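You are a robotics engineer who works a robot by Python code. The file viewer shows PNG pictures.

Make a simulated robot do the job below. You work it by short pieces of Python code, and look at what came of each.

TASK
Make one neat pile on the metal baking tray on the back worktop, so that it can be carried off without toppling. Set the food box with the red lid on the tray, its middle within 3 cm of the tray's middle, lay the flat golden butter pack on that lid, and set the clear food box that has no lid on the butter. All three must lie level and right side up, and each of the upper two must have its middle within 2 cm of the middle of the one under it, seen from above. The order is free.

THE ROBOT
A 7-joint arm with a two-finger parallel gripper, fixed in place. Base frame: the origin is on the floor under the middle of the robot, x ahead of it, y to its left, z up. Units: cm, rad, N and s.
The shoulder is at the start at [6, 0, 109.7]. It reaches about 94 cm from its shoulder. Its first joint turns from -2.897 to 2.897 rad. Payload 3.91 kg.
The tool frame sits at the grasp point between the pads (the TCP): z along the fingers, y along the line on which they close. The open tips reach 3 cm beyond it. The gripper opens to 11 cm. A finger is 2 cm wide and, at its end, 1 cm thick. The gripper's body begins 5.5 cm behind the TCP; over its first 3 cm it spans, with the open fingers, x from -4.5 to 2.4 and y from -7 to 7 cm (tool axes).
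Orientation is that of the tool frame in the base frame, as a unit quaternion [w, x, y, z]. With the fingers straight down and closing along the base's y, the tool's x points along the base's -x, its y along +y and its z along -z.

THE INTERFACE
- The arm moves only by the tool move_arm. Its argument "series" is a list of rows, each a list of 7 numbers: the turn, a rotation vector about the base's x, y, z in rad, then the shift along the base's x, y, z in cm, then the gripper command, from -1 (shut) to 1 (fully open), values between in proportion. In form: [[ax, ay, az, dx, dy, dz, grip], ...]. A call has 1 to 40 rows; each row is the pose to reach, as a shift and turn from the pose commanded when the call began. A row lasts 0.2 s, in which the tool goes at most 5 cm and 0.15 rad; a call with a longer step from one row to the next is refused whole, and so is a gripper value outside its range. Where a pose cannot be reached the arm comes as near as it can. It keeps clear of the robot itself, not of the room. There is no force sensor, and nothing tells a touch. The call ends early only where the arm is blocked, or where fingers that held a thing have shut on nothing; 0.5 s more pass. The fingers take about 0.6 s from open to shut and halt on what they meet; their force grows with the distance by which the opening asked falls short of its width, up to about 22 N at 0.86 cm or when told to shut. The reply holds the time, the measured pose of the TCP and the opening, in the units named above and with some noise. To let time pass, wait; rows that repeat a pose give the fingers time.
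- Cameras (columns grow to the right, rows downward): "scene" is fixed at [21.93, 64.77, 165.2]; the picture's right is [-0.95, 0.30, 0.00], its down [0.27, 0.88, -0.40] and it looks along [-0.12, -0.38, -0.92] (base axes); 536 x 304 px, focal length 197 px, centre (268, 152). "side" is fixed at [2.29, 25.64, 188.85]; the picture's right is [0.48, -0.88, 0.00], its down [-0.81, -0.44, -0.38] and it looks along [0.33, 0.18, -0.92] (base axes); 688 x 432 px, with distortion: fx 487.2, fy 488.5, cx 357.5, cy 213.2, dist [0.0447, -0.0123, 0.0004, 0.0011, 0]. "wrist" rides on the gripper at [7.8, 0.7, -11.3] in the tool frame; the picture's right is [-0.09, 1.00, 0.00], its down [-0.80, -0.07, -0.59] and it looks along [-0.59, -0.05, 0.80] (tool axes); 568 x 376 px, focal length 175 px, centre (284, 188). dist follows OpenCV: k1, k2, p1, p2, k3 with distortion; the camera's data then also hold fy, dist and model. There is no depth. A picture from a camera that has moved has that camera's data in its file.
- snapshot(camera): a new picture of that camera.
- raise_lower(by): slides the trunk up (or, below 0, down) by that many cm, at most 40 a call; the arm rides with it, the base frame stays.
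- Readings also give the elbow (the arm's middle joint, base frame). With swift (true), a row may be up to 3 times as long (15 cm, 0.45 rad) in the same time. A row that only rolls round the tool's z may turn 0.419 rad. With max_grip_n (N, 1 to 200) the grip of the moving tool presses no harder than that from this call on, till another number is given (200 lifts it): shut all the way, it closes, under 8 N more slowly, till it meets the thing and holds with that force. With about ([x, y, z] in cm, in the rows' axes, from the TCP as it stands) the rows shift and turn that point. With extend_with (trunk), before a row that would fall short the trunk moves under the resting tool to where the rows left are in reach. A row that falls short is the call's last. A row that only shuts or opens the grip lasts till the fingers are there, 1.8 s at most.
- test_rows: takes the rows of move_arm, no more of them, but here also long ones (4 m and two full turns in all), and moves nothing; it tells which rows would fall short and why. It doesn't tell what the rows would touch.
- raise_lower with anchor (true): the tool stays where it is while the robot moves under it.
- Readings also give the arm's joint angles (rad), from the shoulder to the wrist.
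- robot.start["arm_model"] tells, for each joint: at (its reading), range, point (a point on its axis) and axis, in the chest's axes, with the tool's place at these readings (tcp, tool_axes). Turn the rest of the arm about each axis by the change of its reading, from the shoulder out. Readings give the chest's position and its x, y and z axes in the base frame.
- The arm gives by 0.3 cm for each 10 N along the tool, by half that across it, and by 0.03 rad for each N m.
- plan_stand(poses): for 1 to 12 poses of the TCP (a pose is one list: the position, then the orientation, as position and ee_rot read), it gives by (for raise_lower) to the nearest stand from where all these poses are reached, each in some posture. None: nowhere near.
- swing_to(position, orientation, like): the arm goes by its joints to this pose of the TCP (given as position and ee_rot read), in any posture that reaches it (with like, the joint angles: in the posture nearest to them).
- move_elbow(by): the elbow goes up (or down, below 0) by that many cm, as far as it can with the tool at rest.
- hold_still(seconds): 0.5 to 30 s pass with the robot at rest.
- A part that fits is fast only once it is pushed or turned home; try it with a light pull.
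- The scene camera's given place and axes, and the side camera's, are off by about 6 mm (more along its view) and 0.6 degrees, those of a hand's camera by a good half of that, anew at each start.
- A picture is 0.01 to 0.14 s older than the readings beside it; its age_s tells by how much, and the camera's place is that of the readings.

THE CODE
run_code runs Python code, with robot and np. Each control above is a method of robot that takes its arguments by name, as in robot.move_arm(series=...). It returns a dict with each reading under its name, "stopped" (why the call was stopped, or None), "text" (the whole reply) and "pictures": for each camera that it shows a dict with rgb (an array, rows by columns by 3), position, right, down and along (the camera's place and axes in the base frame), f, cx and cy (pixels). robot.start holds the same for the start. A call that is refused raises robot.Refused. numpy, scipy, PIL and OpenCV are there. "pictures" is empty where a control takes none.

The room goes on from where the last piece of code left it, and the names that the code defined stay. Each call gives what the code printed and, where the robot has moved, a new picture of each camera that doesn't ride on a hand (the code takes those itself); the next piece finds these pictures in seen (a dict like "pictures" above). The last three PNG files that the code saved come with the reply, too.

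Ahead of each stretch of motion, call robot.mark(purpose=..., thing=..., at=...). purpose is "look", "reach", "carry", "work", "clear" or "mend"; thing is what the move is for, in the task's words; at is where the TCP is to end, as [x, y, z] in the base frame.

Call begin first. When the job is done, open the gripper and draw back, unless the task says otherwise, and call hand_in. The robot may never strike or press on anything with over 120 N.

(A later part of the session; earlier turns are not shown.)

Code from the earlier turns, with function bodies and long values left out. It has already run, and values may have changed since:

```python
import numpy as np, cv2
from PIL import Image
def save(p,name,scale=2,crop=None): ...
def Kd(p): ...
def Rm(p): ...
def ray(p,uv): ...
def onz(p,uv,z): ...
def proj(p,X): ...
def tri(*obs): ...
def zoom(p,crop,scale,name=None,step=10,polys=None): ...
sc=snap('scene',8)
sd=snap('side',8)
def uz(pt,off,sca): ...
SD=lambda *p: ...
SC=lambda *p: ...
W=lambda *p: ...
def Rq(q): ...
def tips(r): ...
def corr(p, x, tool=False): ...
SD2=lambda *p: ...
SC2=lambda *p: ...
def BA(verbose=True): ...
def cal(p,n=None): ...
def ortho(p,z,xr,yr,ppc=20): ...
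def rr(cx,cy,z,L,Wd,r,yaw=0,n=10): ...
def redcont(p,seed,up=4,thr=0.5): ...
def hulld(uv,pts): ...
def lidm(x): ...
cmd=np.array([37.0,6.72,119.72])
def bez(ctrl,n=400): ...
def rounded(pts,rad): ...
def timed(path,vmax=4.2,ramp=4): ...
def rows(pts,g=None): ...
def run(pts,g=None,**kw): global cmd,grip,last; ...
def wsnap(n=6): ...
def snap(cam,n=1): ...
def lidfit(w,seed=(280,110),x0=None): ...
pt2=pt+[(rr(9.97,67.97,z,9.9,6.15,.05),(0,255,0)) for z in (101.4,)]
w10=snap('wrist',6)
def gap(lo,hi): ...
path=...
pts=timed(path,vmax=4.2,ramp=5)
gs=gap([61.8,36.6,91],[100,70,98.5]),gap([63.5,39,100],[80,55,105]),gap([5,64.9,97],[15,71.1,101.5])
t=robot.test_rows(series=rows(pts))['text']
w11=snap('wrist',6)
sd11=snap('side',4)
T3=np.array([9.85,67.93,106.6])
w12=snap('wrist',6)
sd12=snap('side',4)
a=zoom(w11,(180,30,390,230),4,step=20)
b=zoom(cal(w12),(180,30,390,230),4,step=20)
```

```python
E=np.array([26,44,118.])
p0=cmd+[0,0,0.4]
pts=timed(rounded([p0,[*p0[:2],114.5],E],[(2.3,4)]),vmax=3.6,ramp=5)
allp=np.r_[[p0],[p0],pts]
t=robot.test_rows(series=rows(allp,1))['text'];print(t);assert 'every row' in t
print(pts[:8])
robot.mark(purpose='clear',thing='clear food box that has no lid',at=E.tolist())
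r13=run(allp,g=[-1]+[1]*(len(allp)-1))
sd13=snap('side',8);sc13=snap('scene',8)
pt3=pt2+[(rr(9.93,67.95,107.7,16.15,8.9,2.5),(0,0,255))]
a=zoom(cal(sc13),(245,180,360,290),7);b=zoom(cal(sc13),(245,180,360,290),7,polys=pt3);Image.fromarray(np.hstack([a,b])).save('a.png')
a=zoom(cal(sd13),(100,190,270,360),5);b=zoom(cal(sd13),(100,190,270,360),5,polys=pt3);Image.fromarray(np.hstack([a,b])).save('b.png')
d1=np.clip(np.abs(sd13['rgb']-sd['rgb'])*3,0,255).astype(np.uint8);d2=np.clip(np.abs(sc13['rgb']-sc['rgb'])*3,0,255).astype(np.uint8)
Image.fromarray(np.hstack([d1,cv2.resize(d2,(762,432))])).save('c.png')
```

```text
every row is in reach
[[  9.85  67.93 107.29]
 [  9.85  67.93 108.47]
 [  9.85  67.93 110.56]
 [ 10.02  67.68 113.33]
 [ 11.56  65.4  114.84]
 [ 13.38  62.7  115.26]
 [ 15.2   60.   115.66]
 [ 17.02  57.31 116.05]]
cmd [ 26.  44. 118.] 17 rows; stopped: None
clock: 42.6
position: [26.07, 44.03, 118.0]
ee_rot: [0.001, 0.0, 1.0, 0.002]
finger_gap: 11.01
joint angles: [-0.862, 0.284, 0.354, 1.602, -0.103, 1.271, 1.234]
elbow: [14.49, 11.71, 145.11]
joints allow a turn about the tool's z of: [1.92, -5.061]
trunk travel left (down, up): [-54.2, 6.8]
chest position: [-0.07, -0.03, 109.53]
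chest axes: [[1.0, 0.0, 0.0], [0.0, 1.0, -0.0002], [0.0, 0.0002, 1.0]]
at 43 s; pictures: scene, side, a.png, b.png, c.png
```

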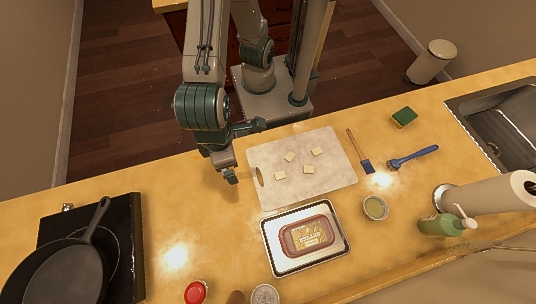

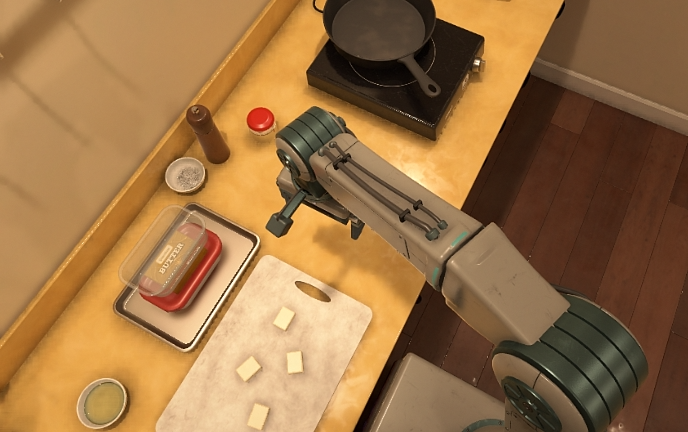

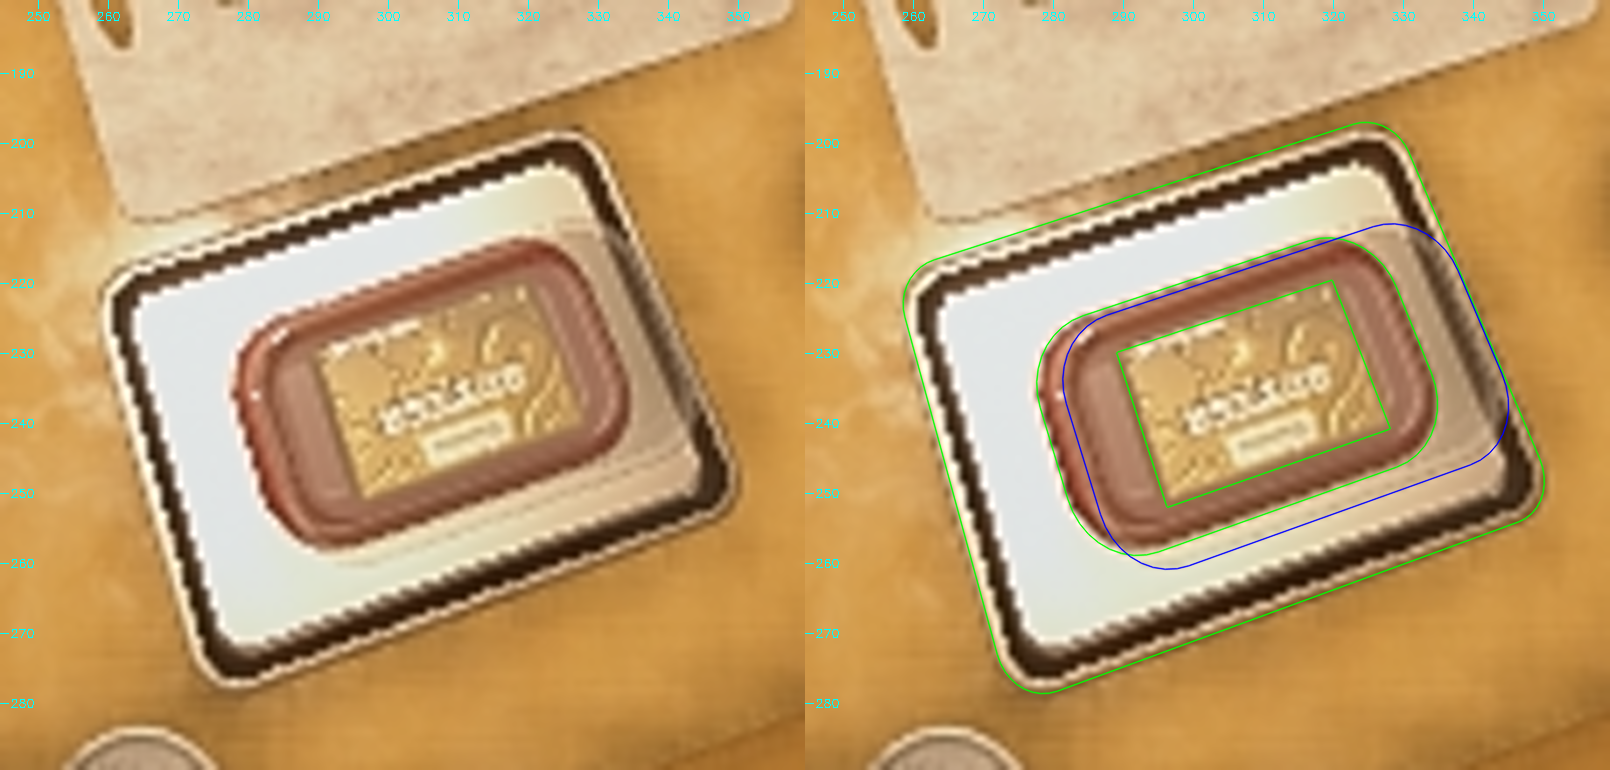

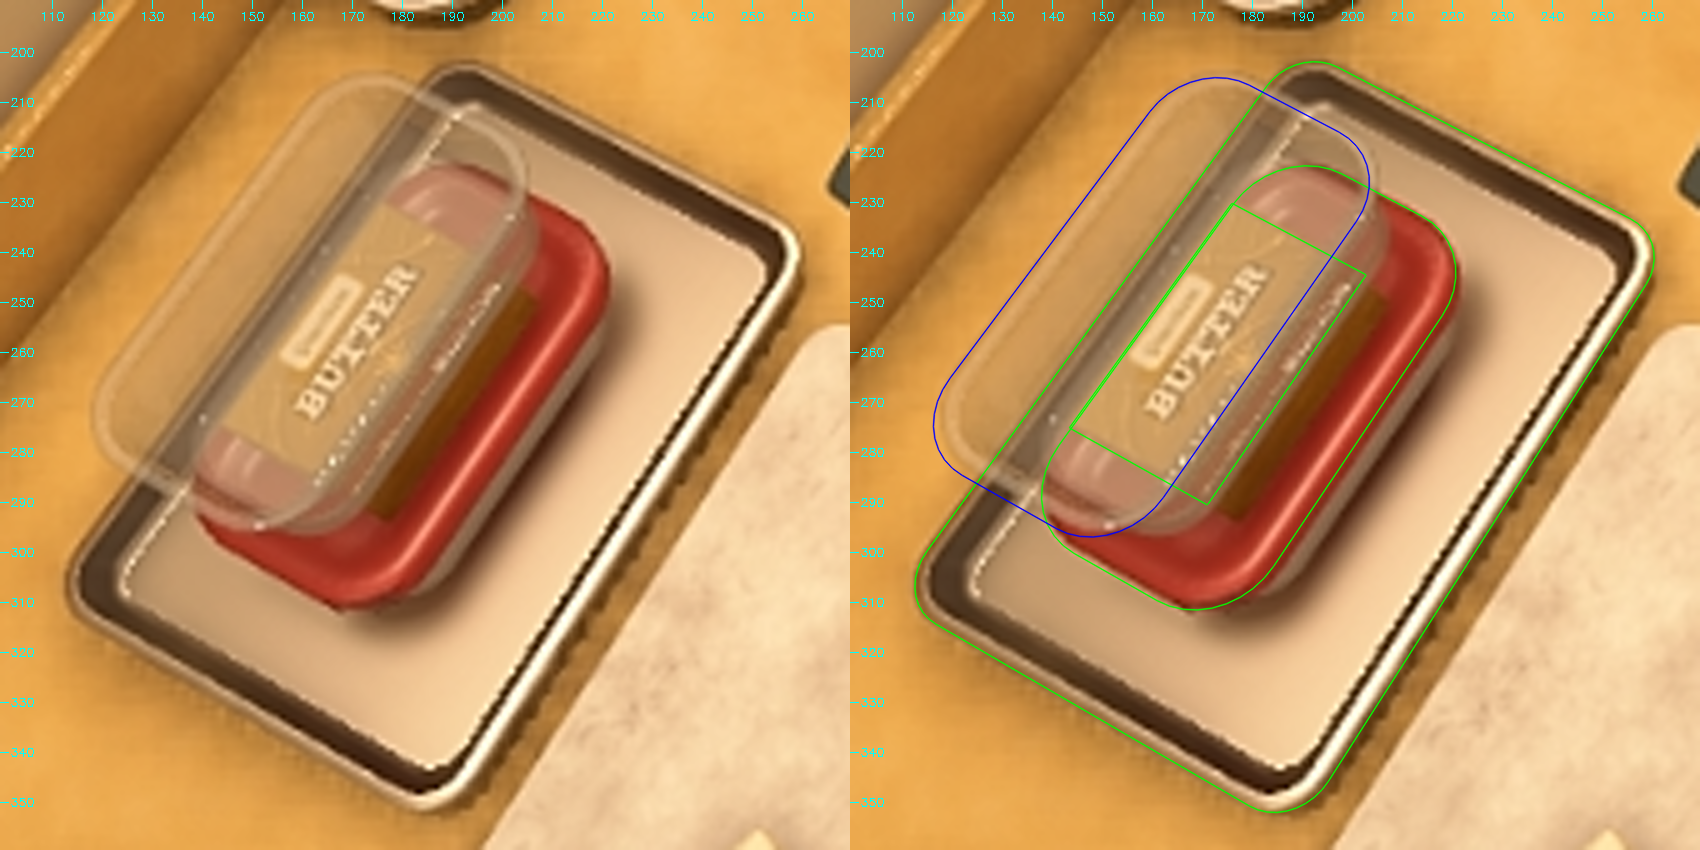

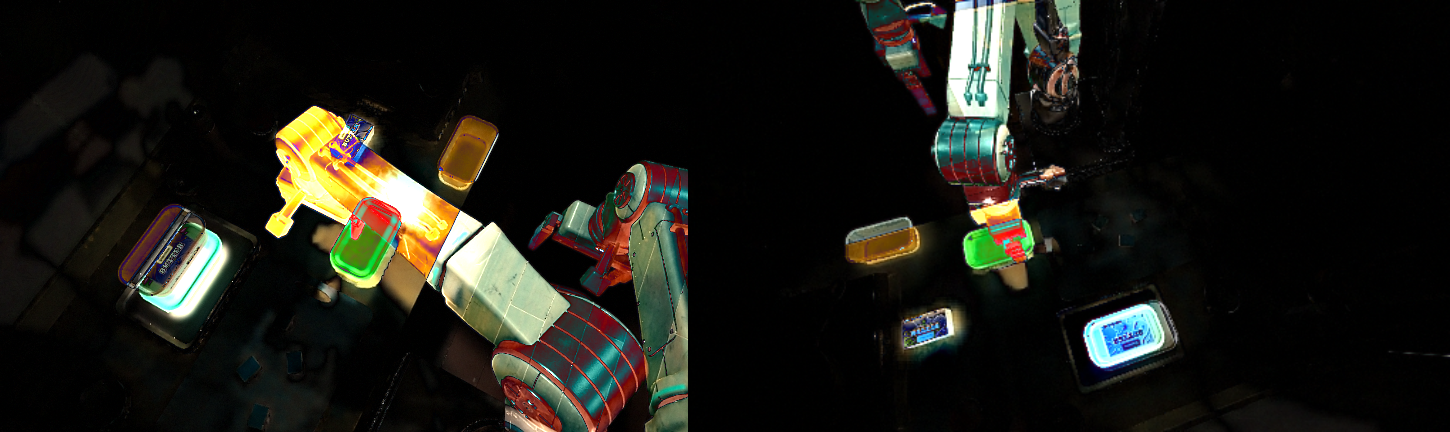

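Request:
hand_in()

```text
Handed in.
```

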